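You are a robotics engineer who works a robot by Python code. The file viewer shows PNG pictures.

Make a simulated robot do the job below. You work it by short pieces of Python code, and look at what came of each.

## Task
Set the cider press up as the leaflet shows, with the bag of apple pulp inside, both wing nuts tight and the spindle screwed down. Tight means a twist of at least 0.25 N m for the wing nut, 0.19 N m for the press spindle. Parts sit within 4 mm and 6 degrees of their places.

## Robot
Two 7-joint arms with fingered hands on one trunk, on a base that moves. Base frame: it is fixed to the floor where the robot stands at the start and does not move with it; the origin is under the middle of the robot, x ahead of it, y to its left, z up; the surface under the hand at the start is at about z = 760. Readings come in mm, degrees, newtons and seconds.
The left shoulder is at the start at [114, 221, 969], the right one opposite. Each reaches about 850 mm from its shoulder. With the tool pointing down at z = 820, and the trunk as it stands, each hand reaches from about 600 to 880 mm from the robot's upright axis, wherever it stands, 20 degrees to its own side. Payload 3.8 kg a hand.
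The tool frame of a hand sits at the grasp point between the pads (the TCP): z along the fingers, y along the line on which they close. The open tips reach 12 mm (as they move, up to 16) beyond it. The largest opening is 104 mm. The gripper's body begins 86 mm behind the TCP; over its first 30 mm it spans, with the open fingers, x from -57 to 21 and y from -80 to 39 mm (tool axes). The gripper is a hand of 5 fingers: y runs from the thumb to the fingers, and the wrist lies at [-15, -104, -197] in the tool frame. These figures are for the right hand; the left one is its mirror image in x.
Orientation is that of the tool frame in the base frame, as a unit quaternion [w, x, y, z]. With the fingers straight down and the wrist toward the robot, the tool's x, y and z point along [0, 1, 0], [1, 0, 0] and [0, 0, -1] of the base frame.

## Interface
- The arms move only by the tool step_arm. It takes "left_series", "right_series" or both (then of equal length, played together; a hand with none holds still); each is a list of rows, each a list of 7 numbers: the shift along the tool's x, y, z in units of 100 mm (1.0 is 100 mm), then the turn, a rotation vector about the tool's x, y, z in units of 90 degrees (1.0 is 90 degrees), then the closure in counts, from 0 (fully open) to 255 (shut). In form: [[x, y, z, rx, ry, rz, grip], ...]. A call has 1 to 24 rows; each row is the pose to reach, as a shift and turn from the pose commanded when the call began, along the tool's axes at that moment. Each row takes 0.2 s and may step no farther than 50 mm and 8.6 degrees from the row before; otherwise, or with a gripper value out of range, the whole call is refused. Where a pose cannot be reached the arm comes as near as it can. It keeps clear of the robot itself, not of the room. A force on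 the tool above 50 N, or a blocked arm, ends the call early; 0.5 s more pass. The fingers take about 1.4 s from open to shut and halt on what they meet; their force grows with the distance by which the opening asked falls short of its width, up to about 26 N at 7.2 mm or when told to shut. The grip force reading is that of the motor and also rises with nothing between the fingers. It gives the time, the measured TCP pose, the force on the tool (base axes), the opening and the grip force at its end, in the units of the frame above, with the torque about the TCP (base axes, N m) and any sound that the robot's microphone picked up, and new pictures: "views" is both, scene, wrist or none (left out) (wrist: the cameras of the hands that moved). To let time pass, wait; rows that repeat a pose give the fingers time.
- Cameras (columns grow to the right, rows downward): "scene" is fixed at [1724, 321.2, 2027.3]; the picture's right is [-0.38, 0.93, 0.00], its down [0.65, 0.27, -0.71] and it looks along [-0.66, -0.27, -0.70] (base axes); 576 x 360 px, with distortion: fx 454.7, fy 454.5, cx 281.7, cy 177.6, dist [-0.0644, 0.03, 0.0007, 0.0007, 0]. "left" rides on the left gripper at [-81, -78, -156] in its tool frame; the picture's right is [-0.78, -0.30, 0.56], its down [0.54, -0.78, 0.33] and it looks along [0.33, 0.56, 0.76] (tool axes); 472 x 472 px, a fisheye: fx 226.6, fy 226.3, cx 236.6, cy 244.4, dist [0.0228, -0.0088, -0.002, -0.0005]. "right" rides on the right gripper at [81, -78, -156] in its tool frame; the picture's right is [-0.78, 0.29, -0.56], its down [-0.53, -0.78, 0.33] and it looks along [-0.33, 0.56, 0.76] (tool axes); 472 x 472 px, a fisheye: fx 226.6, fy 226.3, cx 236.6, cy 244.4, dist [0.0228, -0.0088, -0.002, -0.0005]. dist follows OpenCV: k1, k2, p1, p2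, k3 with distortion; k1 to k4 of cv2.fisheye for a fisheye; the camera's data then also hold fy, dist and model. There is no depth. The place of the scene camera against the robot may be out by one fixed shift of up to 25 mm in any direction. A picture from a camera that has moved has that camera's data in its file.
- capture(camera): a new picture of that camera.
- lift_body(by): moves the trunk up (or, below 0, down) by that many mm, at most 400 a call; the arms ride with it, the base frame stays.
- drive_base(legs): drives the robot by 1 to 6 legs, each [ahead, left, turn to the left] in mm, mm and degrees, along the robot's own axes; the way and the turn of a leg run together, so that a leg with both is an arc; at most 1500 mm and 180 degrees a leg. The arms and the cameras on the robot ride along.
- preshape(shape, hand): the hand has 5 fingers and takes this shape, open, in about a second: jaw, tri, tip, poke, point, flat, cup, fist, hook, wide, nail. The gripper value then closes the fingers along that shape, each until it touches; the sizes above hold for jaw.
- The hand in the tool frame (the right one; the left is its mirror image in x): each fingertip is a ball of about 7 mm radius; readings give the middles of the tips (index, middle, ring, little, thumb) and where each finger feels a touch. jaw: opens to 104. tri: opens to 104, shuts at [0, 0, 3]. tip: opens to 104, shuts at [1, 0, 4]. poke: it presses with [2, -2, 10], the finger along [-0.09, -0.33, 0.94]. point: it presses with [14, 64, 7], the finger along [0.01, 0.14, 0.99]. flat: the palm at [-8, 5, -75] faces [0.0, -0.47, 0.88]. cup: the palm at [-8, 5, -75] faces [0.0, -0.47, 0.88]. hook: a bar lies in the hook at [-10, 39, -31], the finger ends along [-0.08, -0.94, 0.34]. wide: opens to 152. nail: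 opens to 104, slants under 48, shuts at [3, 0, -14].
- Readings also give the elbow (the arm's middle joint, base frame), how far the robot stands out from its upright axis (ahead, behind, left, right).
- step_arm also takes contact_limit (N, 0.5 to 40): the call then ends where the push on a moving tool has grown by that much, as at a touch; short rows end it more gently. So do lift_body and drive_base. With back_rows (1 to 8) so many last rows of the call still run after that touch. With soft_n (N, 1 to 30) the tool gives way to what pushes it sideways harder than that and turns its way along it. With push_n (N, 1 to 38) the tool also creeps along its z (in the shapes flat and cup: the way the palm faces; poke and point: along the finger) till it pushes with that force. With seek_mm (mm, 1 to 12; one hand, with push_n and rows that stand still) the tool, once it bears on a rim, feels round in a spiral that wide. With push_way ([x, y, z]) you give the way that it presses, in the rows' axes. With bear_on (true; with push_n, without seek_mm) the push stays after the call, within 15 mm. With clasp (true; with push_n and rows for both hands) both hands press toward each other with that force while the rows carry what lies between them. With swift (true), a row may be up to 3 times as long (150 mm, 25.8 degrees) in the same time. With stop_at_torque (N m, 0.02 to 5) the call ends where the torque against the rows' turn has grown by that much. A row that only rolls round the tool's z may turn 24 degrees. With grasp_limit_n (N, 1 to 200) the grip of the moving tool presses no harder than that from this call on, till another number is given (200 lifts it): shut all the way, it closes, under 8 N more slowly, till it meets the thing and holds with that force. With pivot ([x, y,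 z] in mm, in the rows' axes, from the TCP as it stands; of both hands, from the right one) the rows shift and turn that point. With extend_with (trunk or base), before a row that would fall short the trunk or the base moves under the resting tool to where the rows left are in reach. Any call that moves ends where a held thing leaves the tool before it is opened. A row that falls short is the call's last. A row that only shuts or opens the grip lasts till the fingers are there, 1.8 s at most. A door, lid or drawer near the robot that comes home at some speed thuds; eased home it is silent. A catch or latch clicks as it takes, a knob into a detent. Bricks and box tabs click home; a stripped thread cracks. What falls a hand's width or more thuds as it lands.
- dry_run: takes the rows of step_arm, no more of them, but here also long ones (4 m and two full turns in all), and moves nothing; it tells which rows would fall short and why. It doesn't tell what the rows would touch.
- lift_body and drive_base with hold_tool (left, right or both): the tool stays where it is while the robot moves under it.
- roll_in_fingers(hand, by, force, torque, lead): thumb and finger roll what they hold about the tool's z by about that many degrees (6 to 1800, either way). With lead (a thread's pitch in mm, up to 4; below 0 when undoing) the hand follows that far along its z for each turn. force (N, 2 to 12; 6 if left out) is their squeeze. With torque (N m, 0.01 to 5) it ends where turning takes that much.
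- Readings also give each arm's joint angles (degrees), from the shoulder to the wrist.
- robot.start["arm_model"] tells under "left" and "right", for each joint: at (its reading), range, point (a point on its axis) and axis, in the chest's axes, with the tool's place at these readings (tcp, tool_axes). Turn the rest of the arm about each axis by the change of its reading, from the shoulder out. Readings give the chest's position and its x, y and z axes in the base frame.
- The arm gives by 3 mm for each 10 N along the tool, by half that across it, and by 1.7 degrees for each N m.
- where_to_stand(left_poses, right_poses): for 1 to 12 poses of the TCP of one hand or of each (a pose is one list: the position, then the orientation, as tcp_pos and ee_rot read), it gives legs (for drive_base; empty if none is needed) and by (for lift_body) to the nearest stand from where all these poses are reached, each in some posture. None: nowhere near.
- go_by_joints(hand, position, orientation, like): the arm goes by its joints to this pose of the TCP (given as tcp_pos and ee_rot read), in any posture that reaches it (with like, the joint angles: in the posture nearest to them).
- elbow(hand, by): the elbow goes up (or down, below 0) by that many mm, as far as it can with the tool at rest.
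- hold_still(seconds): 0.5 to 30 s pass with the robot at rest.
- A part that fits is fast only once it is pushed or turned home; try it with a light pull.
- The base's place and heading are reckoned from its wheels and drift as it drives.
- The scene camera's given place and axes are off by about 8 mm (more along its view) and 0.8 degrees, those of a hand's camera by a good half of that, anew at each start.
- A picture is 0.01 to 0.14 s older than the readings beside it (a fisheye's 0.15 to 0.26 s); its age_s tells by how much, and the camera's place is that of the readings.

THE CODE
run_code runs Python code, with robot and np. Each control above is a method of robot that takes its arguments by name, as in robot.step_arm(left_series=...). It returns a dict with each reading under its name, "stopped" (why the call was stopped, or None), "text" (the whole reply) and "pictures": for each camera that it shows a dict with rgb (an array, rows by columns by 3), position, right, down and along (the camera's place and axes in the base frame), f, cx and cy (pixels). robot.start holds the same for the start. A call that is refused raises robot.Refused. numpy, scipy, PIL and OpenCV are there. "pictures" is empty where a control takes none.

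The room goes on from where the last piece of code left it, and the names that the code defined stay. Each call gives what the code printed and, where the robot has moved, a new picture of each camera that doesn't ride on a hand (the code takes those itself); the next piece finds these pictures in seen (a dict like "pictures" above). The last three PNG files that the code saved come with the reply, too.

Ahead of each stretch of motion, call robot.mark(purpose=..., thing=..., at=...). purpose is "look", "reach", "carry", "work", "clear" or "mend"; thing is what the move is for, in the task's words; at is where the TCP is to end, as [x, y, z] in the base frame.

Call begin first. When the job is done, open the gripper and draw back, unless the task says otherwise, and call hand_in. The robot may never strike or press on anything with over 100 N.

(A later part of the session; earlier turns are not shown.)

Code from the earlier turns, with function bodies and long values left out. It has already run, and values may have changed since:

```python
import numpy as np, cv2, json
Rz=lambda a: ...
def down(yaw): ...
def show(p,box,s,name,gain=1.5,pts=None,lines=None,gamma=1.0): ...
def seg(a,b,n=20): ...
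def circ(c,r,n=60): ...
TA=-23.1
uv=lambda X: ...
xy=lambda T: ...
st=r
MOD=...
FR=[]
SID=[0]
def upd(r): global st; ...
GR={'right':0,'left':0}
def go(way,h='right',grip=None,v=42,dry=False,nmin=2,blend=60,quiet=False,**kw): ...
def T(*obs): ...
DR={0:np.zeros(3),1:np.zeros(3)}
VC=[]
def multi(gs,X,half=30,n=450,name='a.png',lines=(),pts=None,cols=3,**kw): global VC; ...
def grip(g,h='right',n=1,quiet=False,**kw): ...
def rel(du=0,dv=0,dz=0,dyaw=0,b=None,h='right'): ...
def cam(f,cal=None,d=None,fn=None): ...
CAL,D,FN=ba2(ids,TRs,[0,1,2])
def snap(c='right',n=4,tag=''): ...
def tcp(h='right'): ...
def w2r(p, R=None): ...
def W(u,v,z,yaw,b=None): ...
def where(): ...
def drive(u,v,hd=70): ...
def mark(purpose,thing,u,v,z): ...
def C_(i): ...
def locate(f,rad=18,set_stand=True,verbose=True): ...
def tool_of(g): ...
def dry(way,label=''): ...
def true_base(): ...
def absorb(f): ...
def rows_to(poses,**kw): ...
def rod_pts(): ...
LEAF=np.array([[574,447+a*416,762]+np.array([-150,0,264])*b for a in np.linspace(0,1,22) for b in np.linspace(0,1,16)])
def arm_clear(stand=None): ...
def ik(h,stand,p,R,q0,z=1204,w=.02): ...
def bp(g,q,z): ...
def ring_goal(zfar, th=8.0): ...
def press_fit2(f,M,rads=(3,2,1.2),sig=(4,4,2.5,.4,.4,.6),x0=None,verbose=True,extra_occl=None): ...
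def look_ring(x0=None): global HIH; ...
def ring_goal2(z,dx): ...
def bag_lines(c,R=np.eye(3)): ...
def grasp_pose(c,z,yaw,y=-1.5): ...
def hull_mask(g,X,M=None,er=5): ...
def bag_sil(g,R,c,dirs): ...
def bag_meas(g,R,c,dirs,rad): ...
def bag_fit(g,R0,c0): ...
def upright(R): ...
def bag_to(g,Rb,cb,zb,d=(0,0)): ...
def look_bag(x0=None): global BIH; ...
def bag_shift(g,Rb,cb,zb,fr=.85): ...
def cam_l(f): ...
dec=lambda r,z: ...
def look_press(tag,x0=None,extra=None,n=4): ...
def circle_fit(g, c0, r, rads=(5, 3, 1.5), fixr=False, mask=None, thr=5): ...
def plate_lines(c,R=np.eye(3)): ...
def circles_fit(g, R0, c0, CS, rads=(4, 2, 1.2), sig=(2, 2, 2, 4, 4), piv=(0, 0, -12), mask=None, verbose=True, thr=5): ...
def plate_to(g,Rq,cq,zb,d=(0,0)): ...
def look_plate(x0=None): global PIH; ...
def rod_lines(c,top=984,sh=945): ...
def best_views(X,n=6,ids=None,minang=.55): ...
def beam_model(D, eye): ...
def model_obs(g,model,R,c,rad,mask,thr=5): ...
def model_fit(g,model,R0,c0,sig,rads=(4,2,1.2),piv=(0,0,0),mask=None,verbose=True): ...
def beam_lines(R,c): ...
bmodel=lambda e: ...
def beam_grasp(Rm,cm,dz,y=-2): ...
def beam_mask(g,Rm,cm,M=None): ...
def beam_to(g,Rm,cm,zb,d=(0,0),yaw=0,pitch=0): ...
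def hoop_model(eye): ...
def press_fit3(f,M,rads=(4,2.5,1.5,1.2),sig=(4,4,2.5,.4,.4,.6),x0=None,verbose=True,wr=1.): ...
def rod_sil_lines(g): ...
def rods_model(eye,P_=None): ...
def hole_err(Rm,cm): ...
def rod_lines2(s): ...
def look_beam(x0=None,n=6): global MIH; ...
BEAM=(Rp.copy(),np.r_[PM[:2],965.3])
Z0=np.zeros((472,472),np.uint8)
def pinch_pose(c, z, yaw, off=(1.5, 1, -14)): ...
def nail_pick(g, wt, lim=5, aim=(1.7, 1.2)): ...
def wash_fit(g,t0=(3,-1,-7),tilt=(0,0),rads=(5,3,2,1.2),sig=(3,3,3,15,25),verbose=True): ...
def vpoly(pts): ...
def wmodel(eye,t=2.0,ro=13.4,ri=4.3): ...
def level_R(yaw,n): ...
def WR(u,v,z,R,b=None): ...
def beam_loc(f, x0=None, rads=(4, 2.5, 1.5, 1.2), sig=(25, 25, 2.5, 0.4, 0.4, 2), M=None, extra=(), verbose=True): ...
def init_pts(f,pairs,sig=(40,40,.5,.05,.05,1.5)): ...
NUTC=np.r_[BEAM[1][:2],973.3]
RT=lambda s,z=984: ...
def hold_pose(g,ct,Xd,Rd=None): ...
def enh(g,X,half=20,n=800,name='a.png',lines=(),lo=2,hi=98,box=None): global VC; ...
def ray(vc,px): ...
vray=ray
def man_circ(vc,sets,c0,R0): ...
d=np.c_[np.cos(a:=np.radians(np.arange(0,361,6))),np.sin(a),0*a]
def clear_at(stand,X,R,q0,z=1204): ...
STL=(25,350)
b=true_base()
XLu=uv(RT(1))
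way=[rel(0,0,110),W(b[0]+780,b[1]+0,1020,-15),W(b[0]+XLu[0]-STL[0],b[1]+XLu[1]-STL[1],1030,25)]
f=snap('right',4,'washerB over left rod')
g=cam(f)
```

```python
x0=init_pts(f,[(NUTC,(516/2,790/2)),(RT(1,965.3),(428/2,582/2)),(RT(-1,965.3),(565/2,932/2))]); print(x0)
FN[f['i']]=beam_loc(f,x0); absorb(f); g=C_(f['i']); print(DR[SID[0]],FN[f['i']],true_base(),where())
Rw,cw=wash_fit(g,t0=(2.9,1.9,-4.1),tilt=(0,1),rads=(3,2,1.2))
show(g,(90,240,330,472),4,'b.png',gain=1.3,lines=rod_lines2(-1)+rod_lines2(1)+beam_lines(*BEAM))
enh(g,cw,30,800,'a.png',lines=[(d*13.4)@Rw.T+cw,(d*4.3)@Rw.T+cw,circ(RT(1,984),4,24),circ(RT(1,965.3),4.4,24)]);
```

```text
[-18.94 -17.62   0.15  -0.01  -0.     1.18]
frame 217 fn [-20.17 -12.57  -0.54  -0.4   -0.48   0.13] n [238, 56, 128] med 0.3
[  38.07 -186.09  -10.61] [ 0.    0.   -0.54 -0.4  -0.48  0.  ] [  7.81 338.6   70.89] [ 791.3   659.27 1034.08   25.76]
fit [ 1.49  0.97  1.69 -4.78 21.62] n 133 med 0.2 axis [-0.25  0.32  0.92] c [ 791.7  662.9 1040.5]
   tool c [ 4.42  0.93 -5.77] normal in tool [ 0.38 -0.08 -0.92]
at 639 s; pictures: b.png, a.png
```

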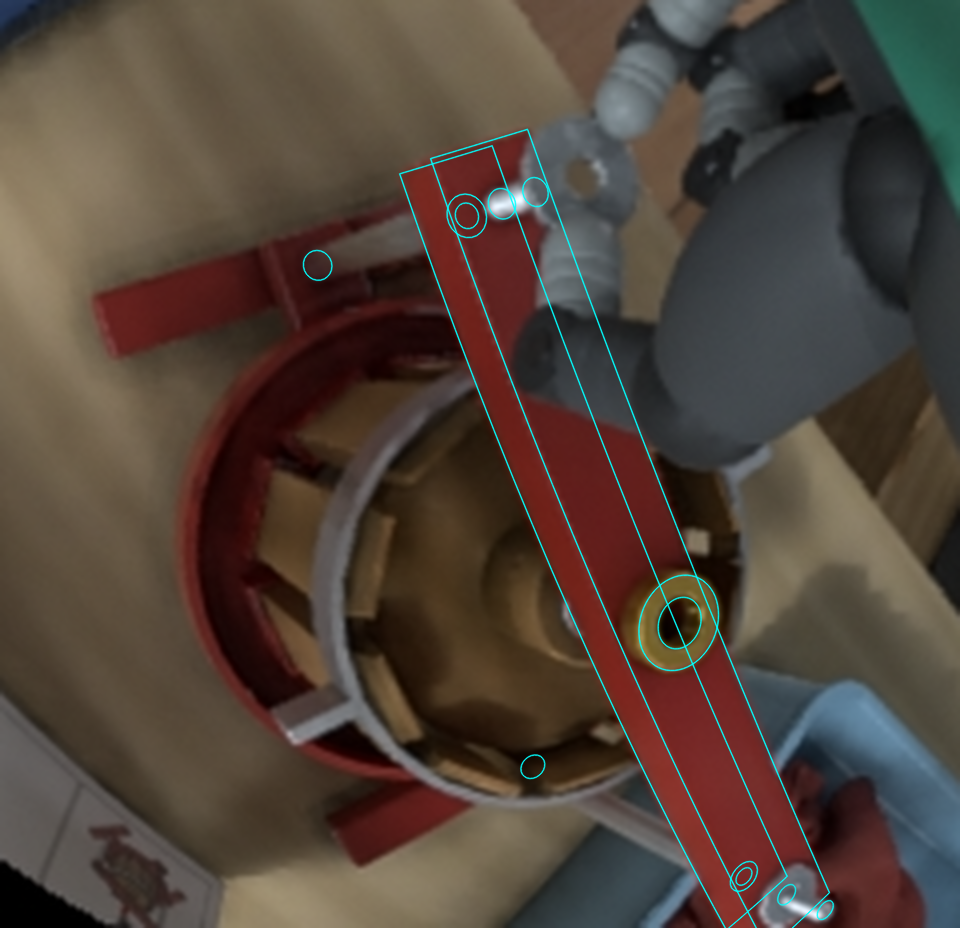

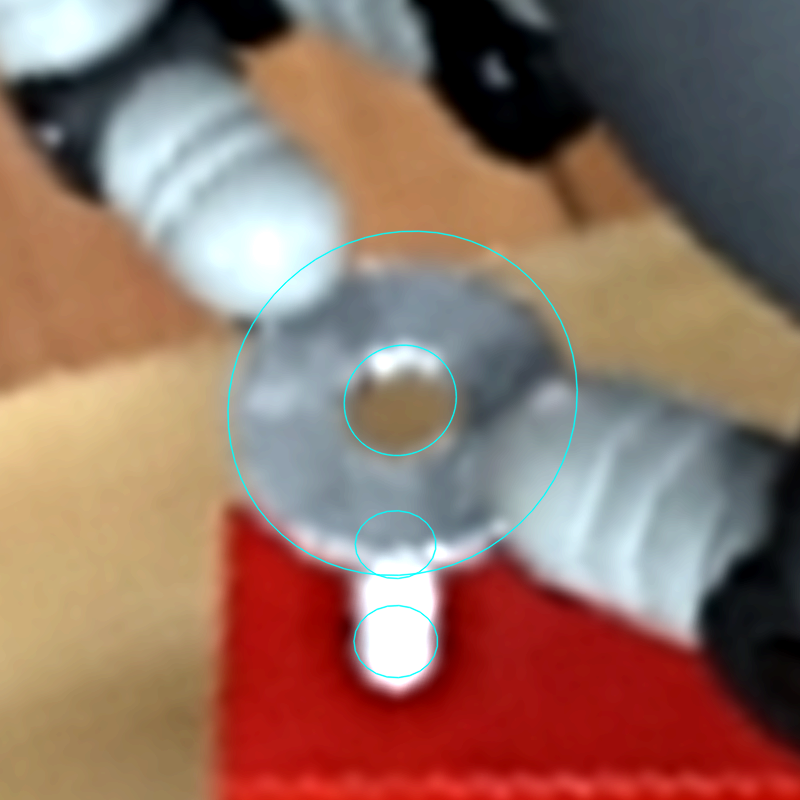

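```python
tp,tR=tool_of(g)
Rw,cw=man_circ(VC[0],[(13.4,[(265,320),(238,380),(233,430),(245,480),(285,530),(340,560),(400,570),(460,555),(500,530),(560,350),(525,300),(470,270),(410,260),(355,265)]),(4.4,[(345,405),(360,362),(400,348),(440,362),(455,405),(435,445),(395,457),(360,442)])],tp+tR@[2,2.8,-2.3],np.eye(3))
print(uv(cw),uv(Rw[:,2]),tR.T@(cw-tp),tR.T@Rw[:,2])
enh(g,cw,22,800,'a.png',lines=[(d*13.4)@Rw.T+cw,(d*4.3)@Rw.T+cw,circ(RT(1,984),4,24),circ(RT(1,965.3),4.4,24)]);
```

```text
rms 0.28
[ 796.1   661.32 1033.29] [-0.15  0.15  0.98] [1.13 4.17 1.48] [ 0.2  -0.07 -0.98]
at 639 s; pictures: a.png
```

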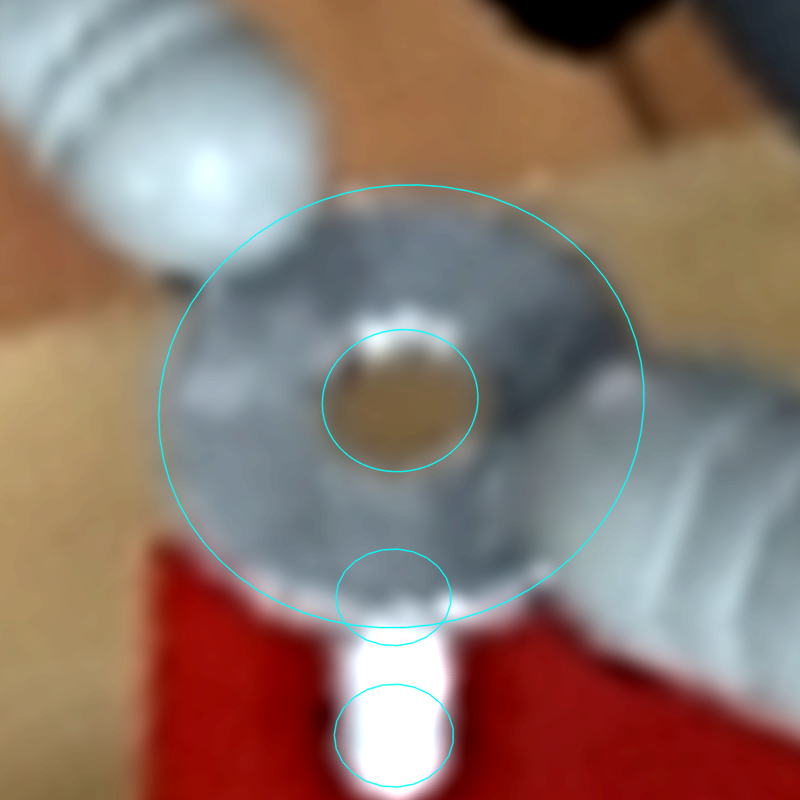

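```python
ct=tR.T@(cw-tp); ce=tR.T@(g['position']-tp); WC3=ct+(ce-ct)*(-2.3-ct[2])/(ce[2]-ct[2]); print(WC3)
nW=np.array([.16,-.02,-.987]); RL=level_R(25,nW)
go([hold_pose(g,WC3,RT(1,992.5),RL)],v=16)
f=snap('right',8,'washerB above rod'); FN[f['i']]=beam_loc(f,FN[f['i']-1],rads=(3,2,1.2),sig=(3,3,3,.4,.4,.6)); g=C_(f['i']); tp,tR=tool_of(g); c=tp+tR@WC3; print(uv(c),uv(RT(1)))
enh(g,c,20,800,'a.png',lines=[circ(c,13.4,48),circ(c,4.3,24),circ(RT(1,984),4,24),circ(RT(1,965.3),4.4,24)]); enh(g,c,20,800,'b.png');
```

```text
[ 3.06  2.26 -2.3 ]
t 641.5 stop None | uv [702.2 811.5 988.6] yaw 35.7 zaxis [-0.11  0.13 -0.98] F [-0.8, -0.4, 0.8] T [-0.03, -0.01, 0.02] open 17.1 gf 5.3
   q [-49.9, 113.8, 30.5, 57.2, 104.1, -39.9, 36.6] elbow [ 475.  446. 1249.] base [114.2, 338.3, 58.4] chestz 1201.5
   >> right_touch: [[-0.9, 10.7, -7.6], -, -, -, [-0.1, -12.8, -7.3]]
   >> right joints allow a turn about the tool's z of: [50.0, -30.0]
   >> stops so far: 1
frame 218 fn [ 1.23  0.45  0.02 -0.54 -0.24  0.09] n [178, 59, 83] med 0.24
[813.33 654.9  992.7 ] [814.23 655.31 984.  ]
at 642 s; pictures: scene, a.png, b.png
```

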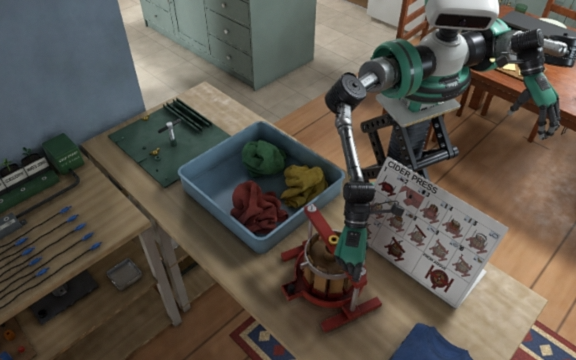

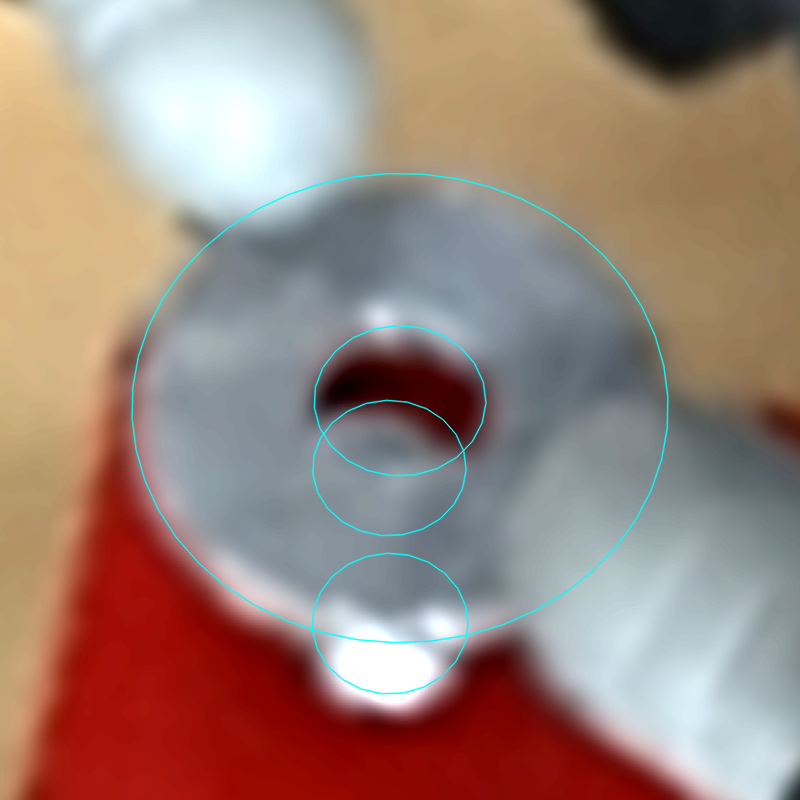

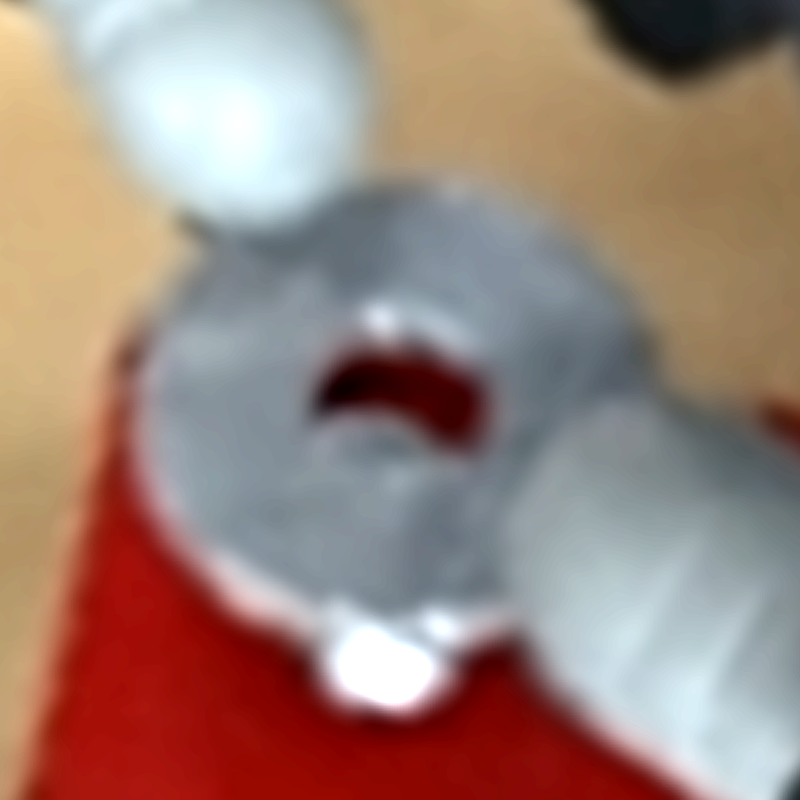

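```python
Xr=bp(VC[0],(377,472),984); Xc=bp(VC[0],(400,403),c[2]); dl=Xr-Xc; dl[2]=0; print(uv(Xr),uv(dl))
dl=w2r(dl)-w2r(np.zeros(3)); p,R_=tcp()
r=rows_to([(p+dl*k+[0,0,-z],R_) for k,z in ((1,.5),(1,2.5),(1,5),(1,7.5),(1,10),(1,14),(1,18),(1,21),(1,23),(1,25))],contact_limit=2.5)
f=snap('right',6,'washerB down'); FN[f['i']]=beam_loc(f,FN[f['i']-1],rads=(3,2,1.2),sig=(3,3,3,.4,.4,.6)); g=C_(f['i']); tp,tR=tool_of(g); c=tp+tR@WC3; print(uv(c),st.get('right_touch'))
enh(g,c,24,700,'a.png',lines=[circ(RT(1,984),4,24),circ(RT(1,968),13.4,48)]); enh(g,c,24,700,'b.png');
```

```text
[814.04 655.97 984.  ] [0.91 1.05 0.  ]
    stopped in row 10 (right han F [-0.9, -0.6, 0.0] z 970.4 []
frame 219 fn [ 0.23 -0.9  -1.69 -0.6  -0.37  0.12] n [158, 42, 69] med 0.22
[815.12 656.17 970.76] [[-0.3, 11.2, -7.9], None, None, None, [-0.6, -12.2, -7.3]]
at 644 s; pictures: scene, a.png, b.png
```

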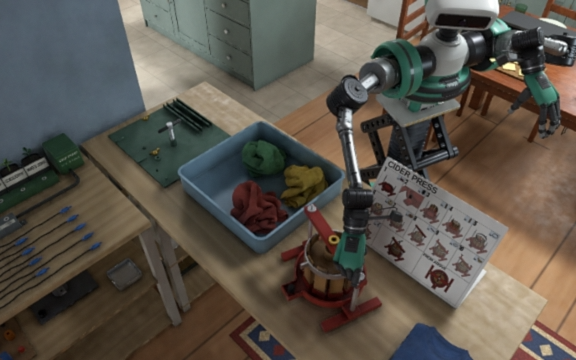

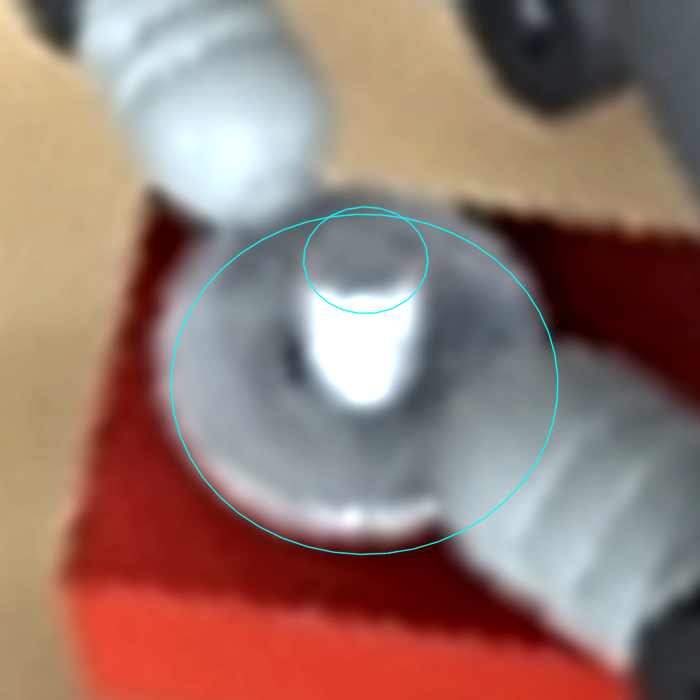

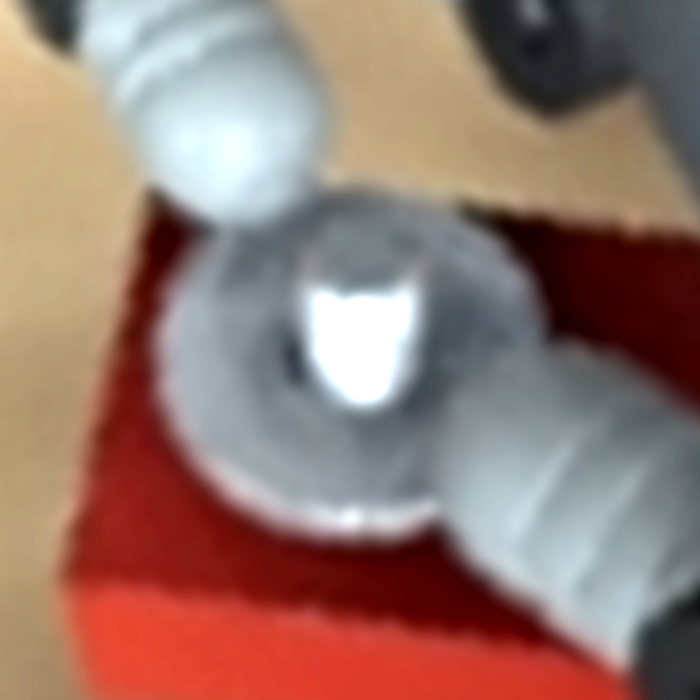

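```python
mark('clear','washer',814,655,1030)
grip(165,quiet=True)
b=true_base()
go([rel(0,0,40),W(b[0]+795,b[1]+200,1040,0),W(b[0]+792,b[1]+40,1040,-25)],v=40)
f=snap('right',4,'after washer B'); FN[f['i']]=beam_loc(f,np.zeros(6),rads=(5,3,2,1.2),sig=(4,4,3,.5,.5,.6)); g=C_(f['i'])
multi([g,g],np.array([RT(1,968),RT(-1,968)]),half=30,n=450,name='a.png',lines=[circ(RT(s,968),13.4,48) for s in (1,-1)])
g4=C_(214); g5=C_(215); g3=C_(213); g2=C_(202) if 202 in FN else cam(FR[202])
multi([g4,g5,g3,g2],np.array([xy([720,-598,775])]*2+[xy([827,-370,775])]*2),half=35,n=550,name='b.png',cols=2,gain=1.4)
```

```text
t 648.2 stop None | uv [ 741.7  540.7 1040.2] yaw -14.3 zaxis [-0.  0. -1.] F [0.4, -0.7, 0.9] T [0.01, 0.02, 0.01] open 36.2 gf 0.1
   q [-8.0, 63.8, 48.0, 89.9, 24.0, -104.1, 59.4] elbow [ 468.  313. 1085.] base [114.2, 338.3, 58.4] chestz 1201.4
   >> right joints allow a turn about the tool's z of: [40.0, -120.0]
   >> stops so far: 1
frame 220 fn [ 0.03 -0.07  2.12 -0.71 -0.35  0.22] n [155, 62, 0] med 0.28
at 648 s; pictures: scene, a.png, b.png
```

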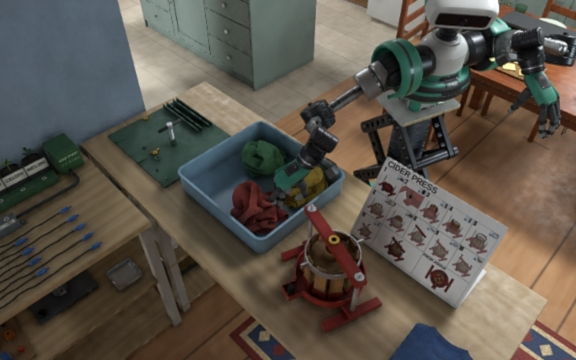

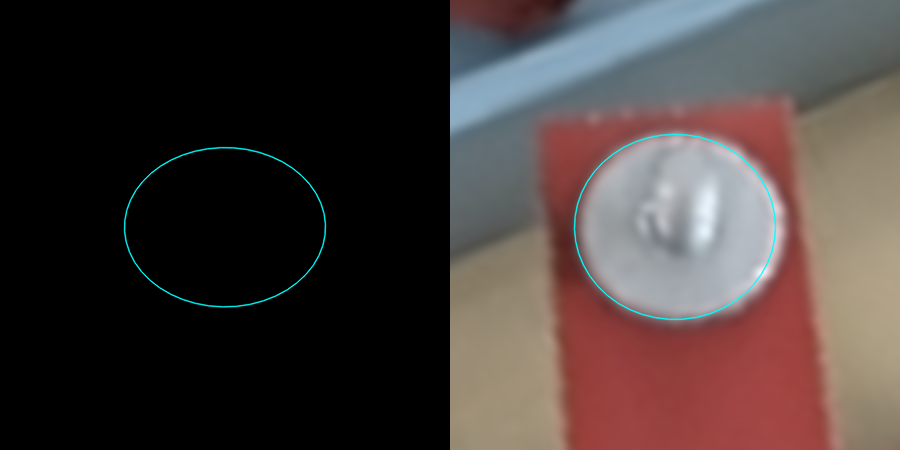

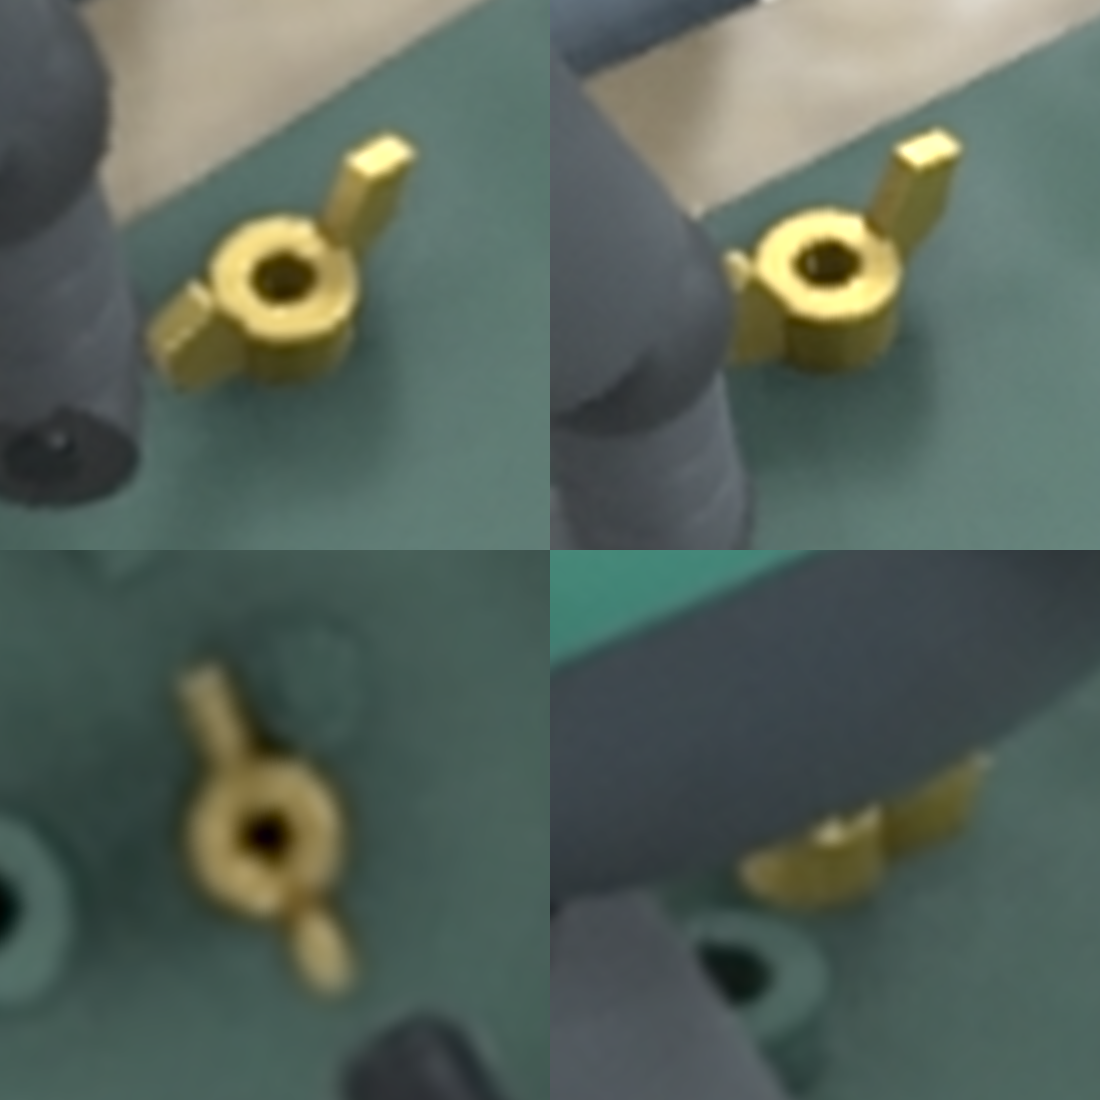

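```python
for fr in FR:
    if fr.get('cam')=='right' and any(k in fr['tag'] for k in ('bung','plate','stave1 held','ear gripped','stave1 open')) and 'tips' in fr: print(fr['i'],fr['tag'],fr['tips'][0],fr['tips'][1],fr['tips'][2],fr['tips'][4])
# nut B geometry
cN,rN,n_=circle_fit(g5,bp(VC[1],(829,264),778),9.3,rads=(2,1.2),mask=Z0); print(uv(cN),rN,n_)
cN4,rN4,n_=circle_fit(g4,bp(VC[0],(284,277),778),9.3,rads=(2,1.2),mask=Z0); print(uv(cN4),rN4,n_)
for nm,a_,b_ in (('hubtop',(284,277),(829,264)),('wingtop outer',(402,143),(947,138)),('wingtop inner',(356,168),(903,160)),('wing root',(335,235),(877,228)),('near wing inner top',(203,290),(738,258))):
    print(nm,T((VC[0],a_),(VC[1],b_)))
multi([g4,g5],cN,half=28,n=700,name='b.png',cols=2,gain=1.2)
```

```text
17 bung released [0.4, 25.1, 4.1] [-7.3, -2.9, -47.9] [-24.4, -7.9, -56.2] [-0.2, -27.0, 3.0]
22 stave1 open [8.4, 21.6, 4.3] [-9.2, 21.9, 4.6] [-24.9, -7.3, -54.7] [-0.1, -18.7, 1.8]
23 stave1 held [8.5, 5.5, 4.4] [-9.2, 6.6, 2.8] [-25.1, -7.2, -57.2] [0.8, -10.5, 2.8]
154 ear gripped [9.0, 15.0, 3.9] [-8.9, 15.5, 4.2] [-25.2, -7.2, -60.8] [0.2, -20.2, 3.7]
158 ear gripped2 [8.6, 15.2, 4.4] [-7.9, 15.2, 3.7] [-25.1, -7.4, -61.1] [0.1, -19.7, 3.2]
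181 mat plate [8.8, 39.2, 4.0] [-6.7, 38.0, 3.6] [-24.3, -7.9, -55.6] [-0.2, -40.0, 3.3]
182 plate hover [8.8, 39.2, 4.0] [-6.7, 38.0, 3.6] [-24.3, -7.9, -55.6] [-0.2, -40.0, 3.3]
183 plate hover2 [8.8, 39.2, 4.0] [-6.7, 38.0, 3.6] [-24.3, -7.9, -55.6] [-0.2, -40.0, 3.3]
185 plate hover3 [8.8, 39.2, 4.0] [-8.3, 39.0, 4.2] [-24.3, -7.9, -55.6] [0.0, -41.3, 2.6]
186 plate gripped [9.2, 24.6, 3.8] [-8.5, 24.5, 4.3] [-24.7, -6.8, -58.6] [-0.7, -31.0, 3.1]
187 press plate [8.9, 23.2, 4.2] [-8.4, 24.1, 3.8] [-24.8, -4.4, -65.0] [-0.5, -31.0, 3.1]
188 plate over [8.9, 23.2, 4.2] [-8.4, 23.8, 3.4] [-24.8, -4.4, -65.0] [-0.3, -31.3, 2.5]
189 plate over [8.9, 23.2, 4.2] [-8.4, 23.8, 3.4] [-24.8, -4.4, -65.0] [-0.3, -31.3, 2.5]
190 plate placed [8.0, 35.9, 4.0] [-7.6, 37.3, 4.4] [-25.2, -7.4, -56.4] [-1.0, -38.1, 3.3]
[ 720.04 -597.09  778.  ] 8.839701222642878 90
[ 720.55 -595.31  778.  ] 8.970000568013926 90
hubtop (array([ 724.2, -591.4,  785.6]), array([0.1, 0.1]))
wingtop outer (array([ 704.7, -593. ,  793.9]), array([0.5, 0.5]))
wingtop inner (array([ 710.5, -594.5,  792.4]), array([0.3, 0.3]))
wing root (array([ 716.3, -591.7,  786.6]), array([0.4, 0.4]))
near wing inner top (array([ 737.3, -590.2,  796.2]), array([0.3, 0.3]))
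at 648 s; pictures: b.png
```

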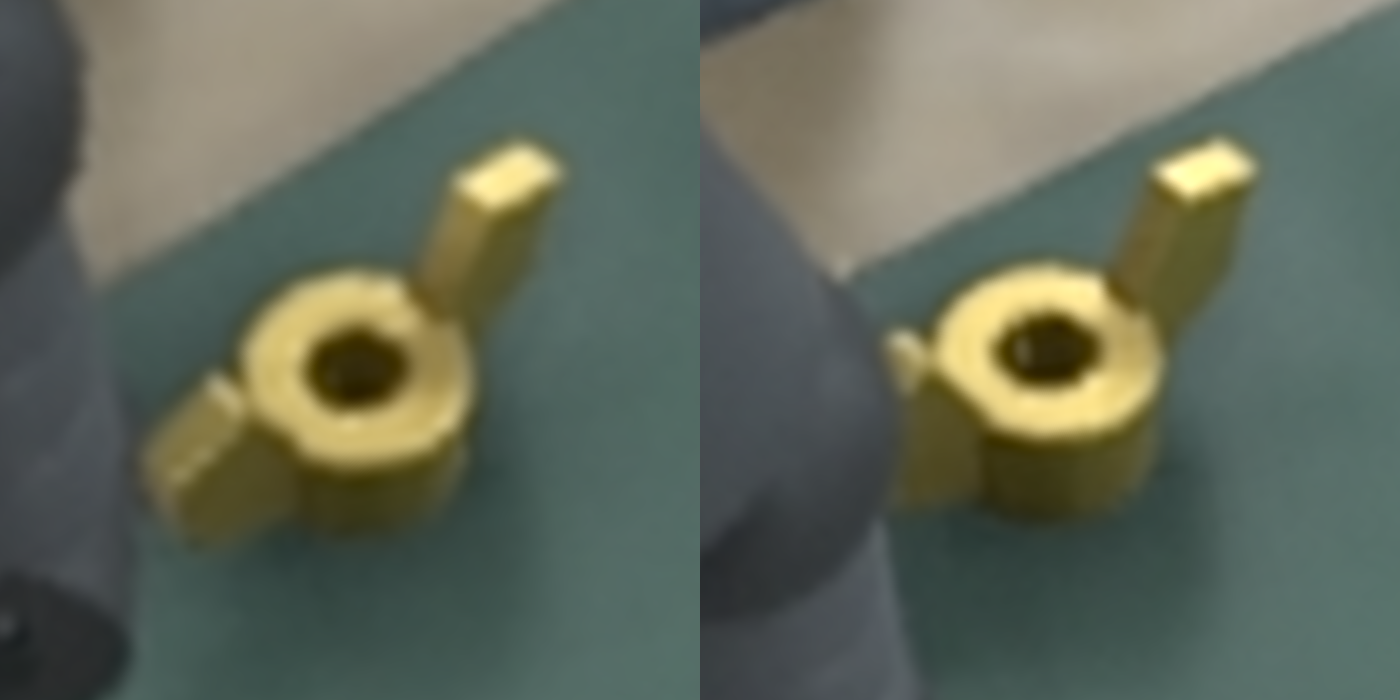

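```python
for vc_,hub,pts in ((VC[0],(358,367),[(452,183),(527,143),(564,172),(492,208),(452,315),(520,265),(485,335),(420,285),(215,372),(243,405),(172,478),(143,457),(200,547),(300,525),(300,445),(370,535)]),(VC[1],(1048,350),[(1150,170),(1222,140),(1258,168),(1188,200),(1145,312),(1230,275),(1175,345),(1115,285),(1045,523)])):
    cN=bp(vc_,hub,776); print(uv(cN))
    for yw in (6,):
        ex=xy([np.cos(np.radians(yw)),np.sin(np.radians(yw)),0]); ey=np.cross([0,0,1],ex)
        for p_ in pts:
            a_=vray(vc_,p_); out=[]
            for off in (2.2,-2.2):
                s_=((cN+off*ey-vc_['position'])@ey)/(a_@ey); X=vc_['position']+s_*a_-cN; out.append((round(float(X@ex),1),round(float(X[2]),1)))
            print(p_,out)
```

```text
[ 719.72 -596.41  776.  ]
(452, 183) [(-8.0, 18.4), (-13.1, 9.9)]
(527, 143) [(-16.8, 15.5), (-22.4, 6.8)]
(564, 172) [(-21.9, 7.2), (-27.8, -1.8)]
(492, 208) [(-13.0, 10.7), (-18.4, 1.9)]
(452, 315) [(-8.8, 0.5), (-14.0, -8.9)]
(520, 265) [(-17.2, -0.8), (-22.8, -10.2)]
(485, 335) [(-13.2, -6.8), (-18.6, -16.5)]
(420, 285) [(-4.7, 8.6), (-9.7, -0.4)]
(215, 372) [(17.3, 19.4), (13.4, 11.0)]
(243, 405) [(14.7, 12.5), (10.7, 3.7)]
(172, 478) [(22.2, 10.8), (18.6, 2.0)]
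(143, 457) [(24.7, 16.5), (21.2, 7.9)]
(200, 547) [(20.1, -1.5), (16.3, -11.0)]
(300, 525) [(9.1, -11.0), (4.9, -21.0)]
(300, 445) [(8.9, 0.7), (4.6, -8.7)]
(370, 535) [(0.7, -22.5), (-4.0, -33.1)]
[ 719.07 -598.59  776.  ]
(1150, 170) [(-8.8, 15.9), (-13.4, 9.9)]
(1222, 140) [(-16.9, 13.9), (-21.9, 7.9)]
(1258, 168) [(-21.6, 7.9), (-26.8, 1.5)]
(1188, 200) [(-13.3, 9.7), (-18.1, 3.4)]
(1145, 312) [(-8.9, -0.2), (-13.5, -6.9)]
(1230, 275) [(-19.2, -3.1), (-24.3, -9.9)]
(1175, 345) [(-12.8, -7.1), (-17.6, -14.2)]
(1115, 285) [(-5.3, 5.5), (-9.7, -0.9)]
(1045, 523) [(2.4, -18.4), (-1.7, -26.0)]
at 648 s; pictures: none, as the robot has not moved
```

```python
WP=np.array([(8.8,0),(13.2,9.8),(21.8,7.4),(18.7,-1.5),(9,-9.5)]); WT=2.2; HH=10.5
def nut_lines(R,c):
    L=[circ(np.zeros(3),9,36),circ(np.zeros(3),4.1,24),circ(np.array([0,0,-HH]),9,36)]
    for s in (1,-1):
        for e in (1,-1): L.append(np.array([[s*a,e*WT,h] for a,h in WP]))
        for a,h in WP[1:3]: L.append(np.array([[s*a,WT,h],[s*a,-WT,h]]))
    return [l@R.T+c for l in L]
mark('reach','wing nut',719.5,-597.5,770)
upd(robot.preshape(shape='tri',hand='right')); GR['right']=0
drive(0,-445)
f=snap('right',4,'mat nut B'); g=locate(f,rad=25); print(where(),true_base())
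multi([g,g],np.array([xy([719.5,-597.5,776]),xy([827,-370,776])]),half=50,n=600,name='a.png',lines=nut_lines(Rz(TA+6.5),xy([719.5,-597.5,776])))
show(g,(0,0,472,472),2,'b.png',gain=1.3);
```

```text
t 654.8 stop None | uv [ 879.9 -230.7 1035.4] yaw -14.9 zaxis [ 0.  0. -1.] F [-0.8, 0.6, 0.2] T [0.0, 0.0, -0.02] open 96.6 gf 0.1
   q [-8.1, 63.9, 48.0, 89.8, 23.9, -104.2, 59.3] elbow [ 601. -455. 1083.] base [-57.3, -412.9, 57.4] chestz 1198.0
   >> stops so far: 1
base [ 109.29 -402.28   80.5 ] sid 35
frame 221 inl 177 near 7 med 0.37 drift [-138.93 -127.46  -10.94] fn [ 0.01  0.    1.76 -0.   -0.26 -0.  ]
[ 803.58 -401.31 1033.76  -26.03] [  12.94 -424.59   69.56]
at 660 s; pictures: scene, a.png, b.png
```

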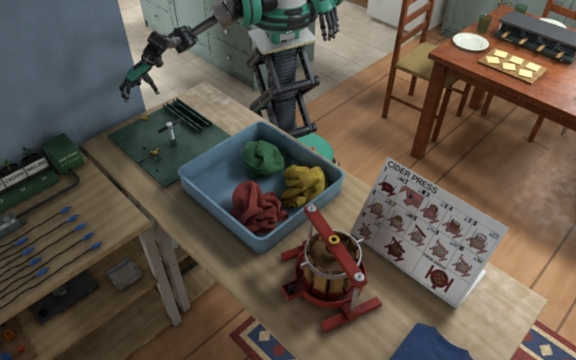

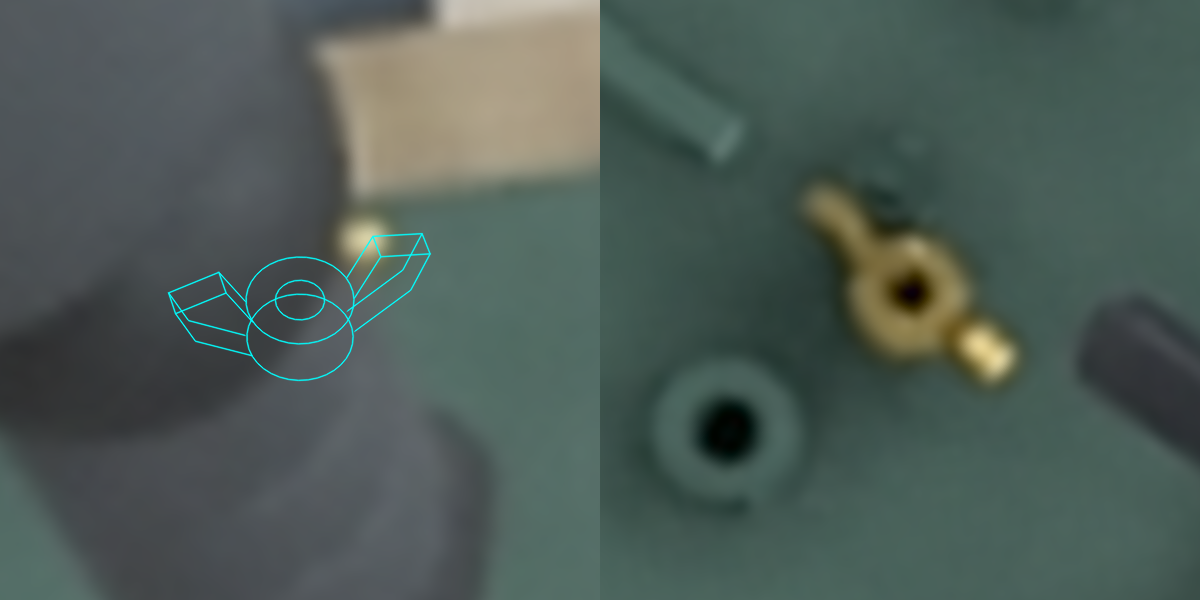

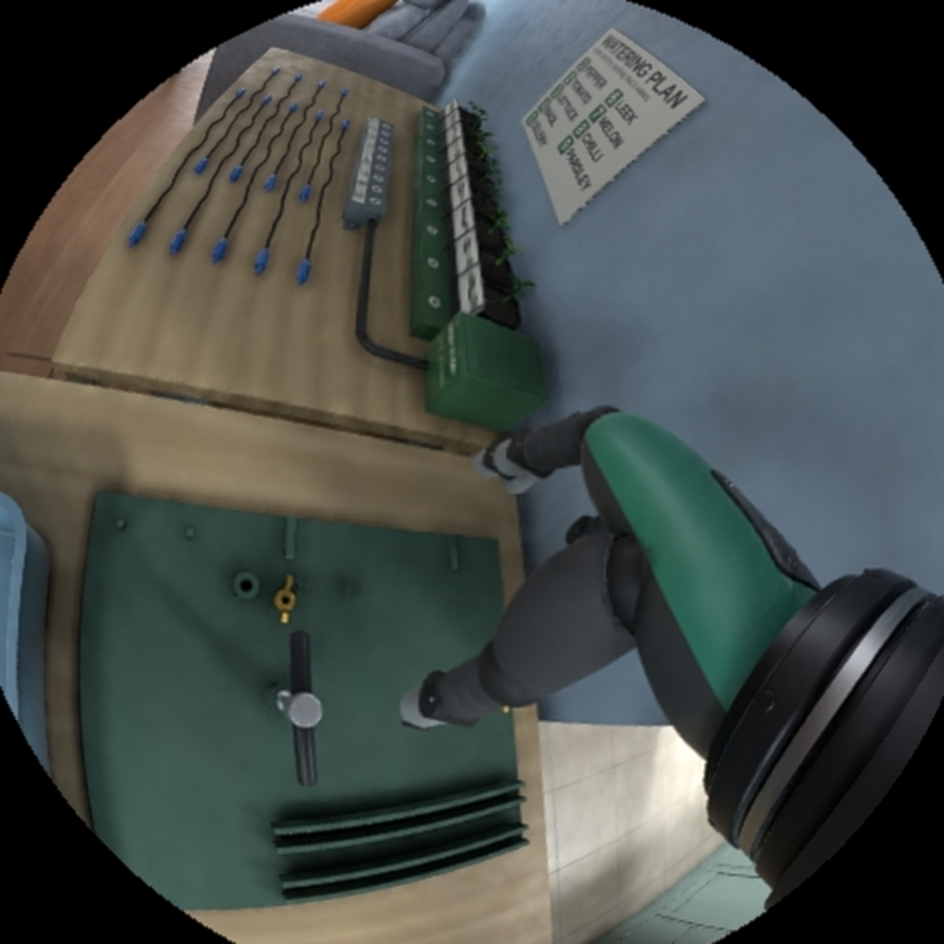

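```python
way=[W(735,-575,930,-70),W(726,-598,812,-83.5)]
dry(way+[W(726,-598,775,-83.5)])
go(way,v=38,grip=170)
f=snap('right',6,'hover nut B'); g=locate(f,rad=10,set_stand=False); print(where(),arm_clear(),st['right_fingertips'])
multi([g],xy([726,-598,776]),half=45,n=800,name='a.png',lines=nut_lines(Rz(TA+6.5),xy([726.7,-598.8,776])),gain=1.3)
show(g,(0,0,472,472),2,'b.png',gain=1.3);
```

```text
8 every row is in reach
t 665.4 stop None | uv [ 841.7 -438.9  817. ] yaw -72.6 zaxis [-0.  0. -1.] F [-0.6, -0.3, 0.1] T [0.02, -0.03, -0.01] open 34.4 gf 0.1
   q [-14.9, 34.7, 58.1, 84.2, -1.6, -106.6, 93.8] elbow [ 506. -494.  976.] base [-57.3, -412.8, 57.4] chestz 1196.8
   >> right joints allow a turn about the tool's z of: [20.0, -200.0]
   >> stops so far: 1
numpy/_core/fromnumeric.py:3860: RuntimeWarning: Mean of empty slice.
  return _methods._mean(a, axis=axis, dtype=dtype,
numpy/_core/_methods.py:144: RuntimeWarning: invalid value encountered in scalar divide
  ret = ret.dtype.type(ret / rcount)
frame 222 inl 0 near 0 med nan drift [-138.93 -127.46  -10.94] fn [0. 0. 0. 0. 0. 0.]
elbow [ 383. -589.  972.] to leaflet 942 lowest over table 976
[ 726.08 -600.01  817.17  -83.38] (np.float64(942.3053661004509), np.float64(976.3630011501857)) [[9.8, 24.0, 3.5], [-7.5, 23.9, 3.6], [-23.8, -7.0, -56.4], [-37.7, -8.2, -61.1], [0.2, -24.5, 3.4]]
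at 665 s; pictures: scene, a.png, b.png
```

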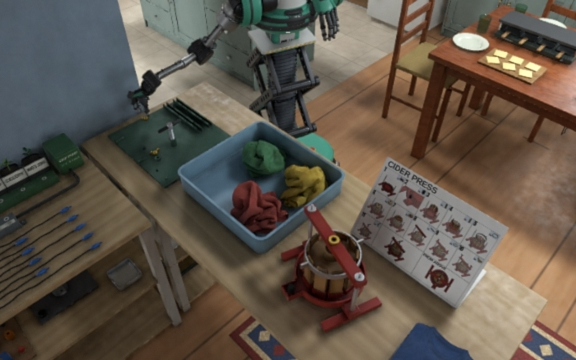

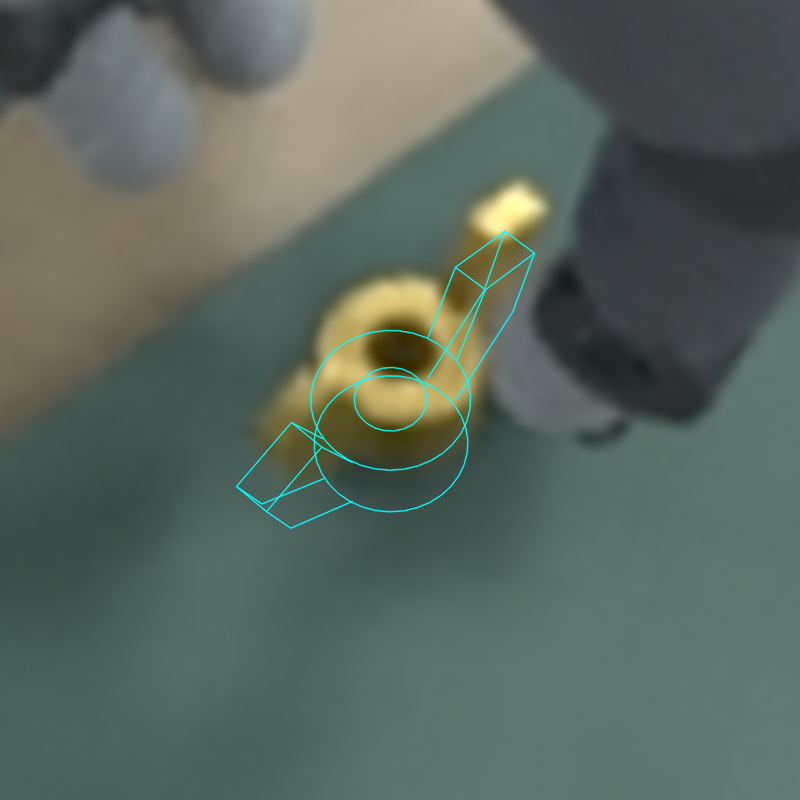

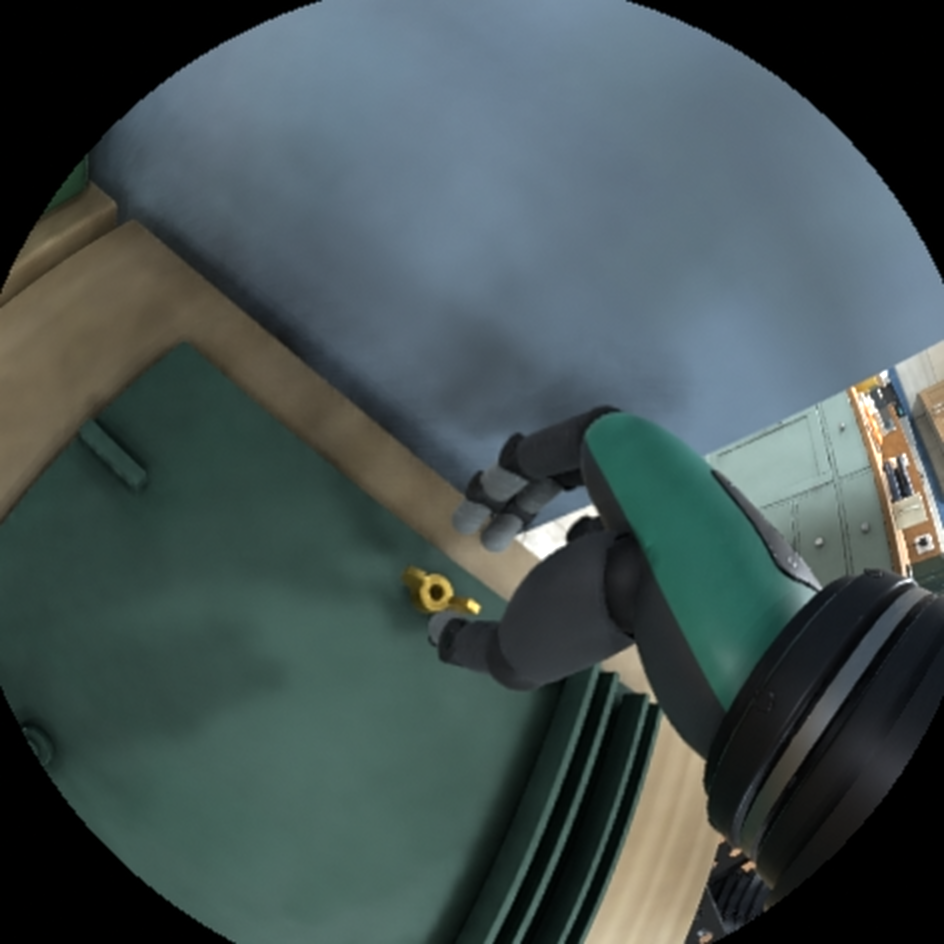

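```python
def nmodel(eye,r=9.1):
    a=np.radians(np.arange(0,360,6)); d=np.c_[np.cos(a),np.sin(a),0*a]; tn=np.cross([0,0,1],d); m=np.abs(d[:,1])>.33
    L=[d[m]*r,d*4.2]; Tn=[tn[m],tn]; w=[np.ones(m.sum()),np.full(len(a),.7)]
    for s in (1,-1):
        A,B=WP[1],WP[2]; t=np.linspace(.15,.85,7)[:,None]
        for e in (1,-1):
            p0=np.array([s*A[0],e*WT,A[1]]); p1=np.array([s*B[0],e*WT,B[1]]); L.append(p0+t*(p1-p0)); Tn.append(np.tile((p1-p0)/np.linalg.norm(p1-p0),(7,1))); w.append(np.full(7,1.))
        for Q in (A,B):
            L.append(np.array([[s*Q[0],y,Q[1]] for y in (-1.2,-.4,.4,1.2)])); Tn.append(np.tile([0,1.,0],(4,1))); w.append(np.full(4,1.))
    return np.vstack(L),np.vstack(Tn),np.concatenate(w)
c0=bp(VC[0],(398,346),778)
Rn,cn,s_=model_fit(g,nmodel,Rz(TA+6.5),c0,(3,3,.01,.01,.01,5),rads=(2.5,1.5,1.2),mask=Z0)
Rn2,cn2,s_=model_fit(g,nmodel,Rn,cn,(5,5,8,.01,.01,5),rads=(1.5,1.2),mask=Z0)
tp,tR=tool_of(g)
for R_,c_ in ((Rn,cn),(Rn2,cn2)): print(uv(c_),tR.T@(c_-tp),np.degrees(np.arctan2(R_[1,0],R_[0,0]))-TA)
def ball(g,X,r=7):
    a=X-g['position']; a/=np.linalg.norm(a); e1=np.cross(a,[0,0,1]); e1/=np.linalg.norm(e1); e2=np.cross(a,e1); t=np.radians(np.arange(0,361,10))[:,None]; return X+r*(np.cos(t)*e1+np.sin(t)*e2)
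tips=np.array(st['right_fingertips'])[[0,1,4]]
multi([g],tp+tR@[0,0,15],half=42,n=900,name='a.png',lines=nut_lines(Rn,cn)+[ball(g,tp+tR@(t+[0,2.5,3.5])) for t in tips],pts=[tp+tR@t for t in tips],gain=1.3)
```

```text
fit [ 0.1   0.49  0.   -0.   -0.   -0.99] n 150 med 0.11 score 104.9
fit [ 0.31  0.28  0.67 -0.   -0.    0.01] n 150 med 0.11 score 107.0
[ 722.33 -601.97  778.  ] [-3.88  1.55 39.17] 5.512047341106825
[ 722.61 -601.66  778.67] [-3.57  1.27 38.5 ] 5.517948876275987
at 665 s; pictures: a.png
```

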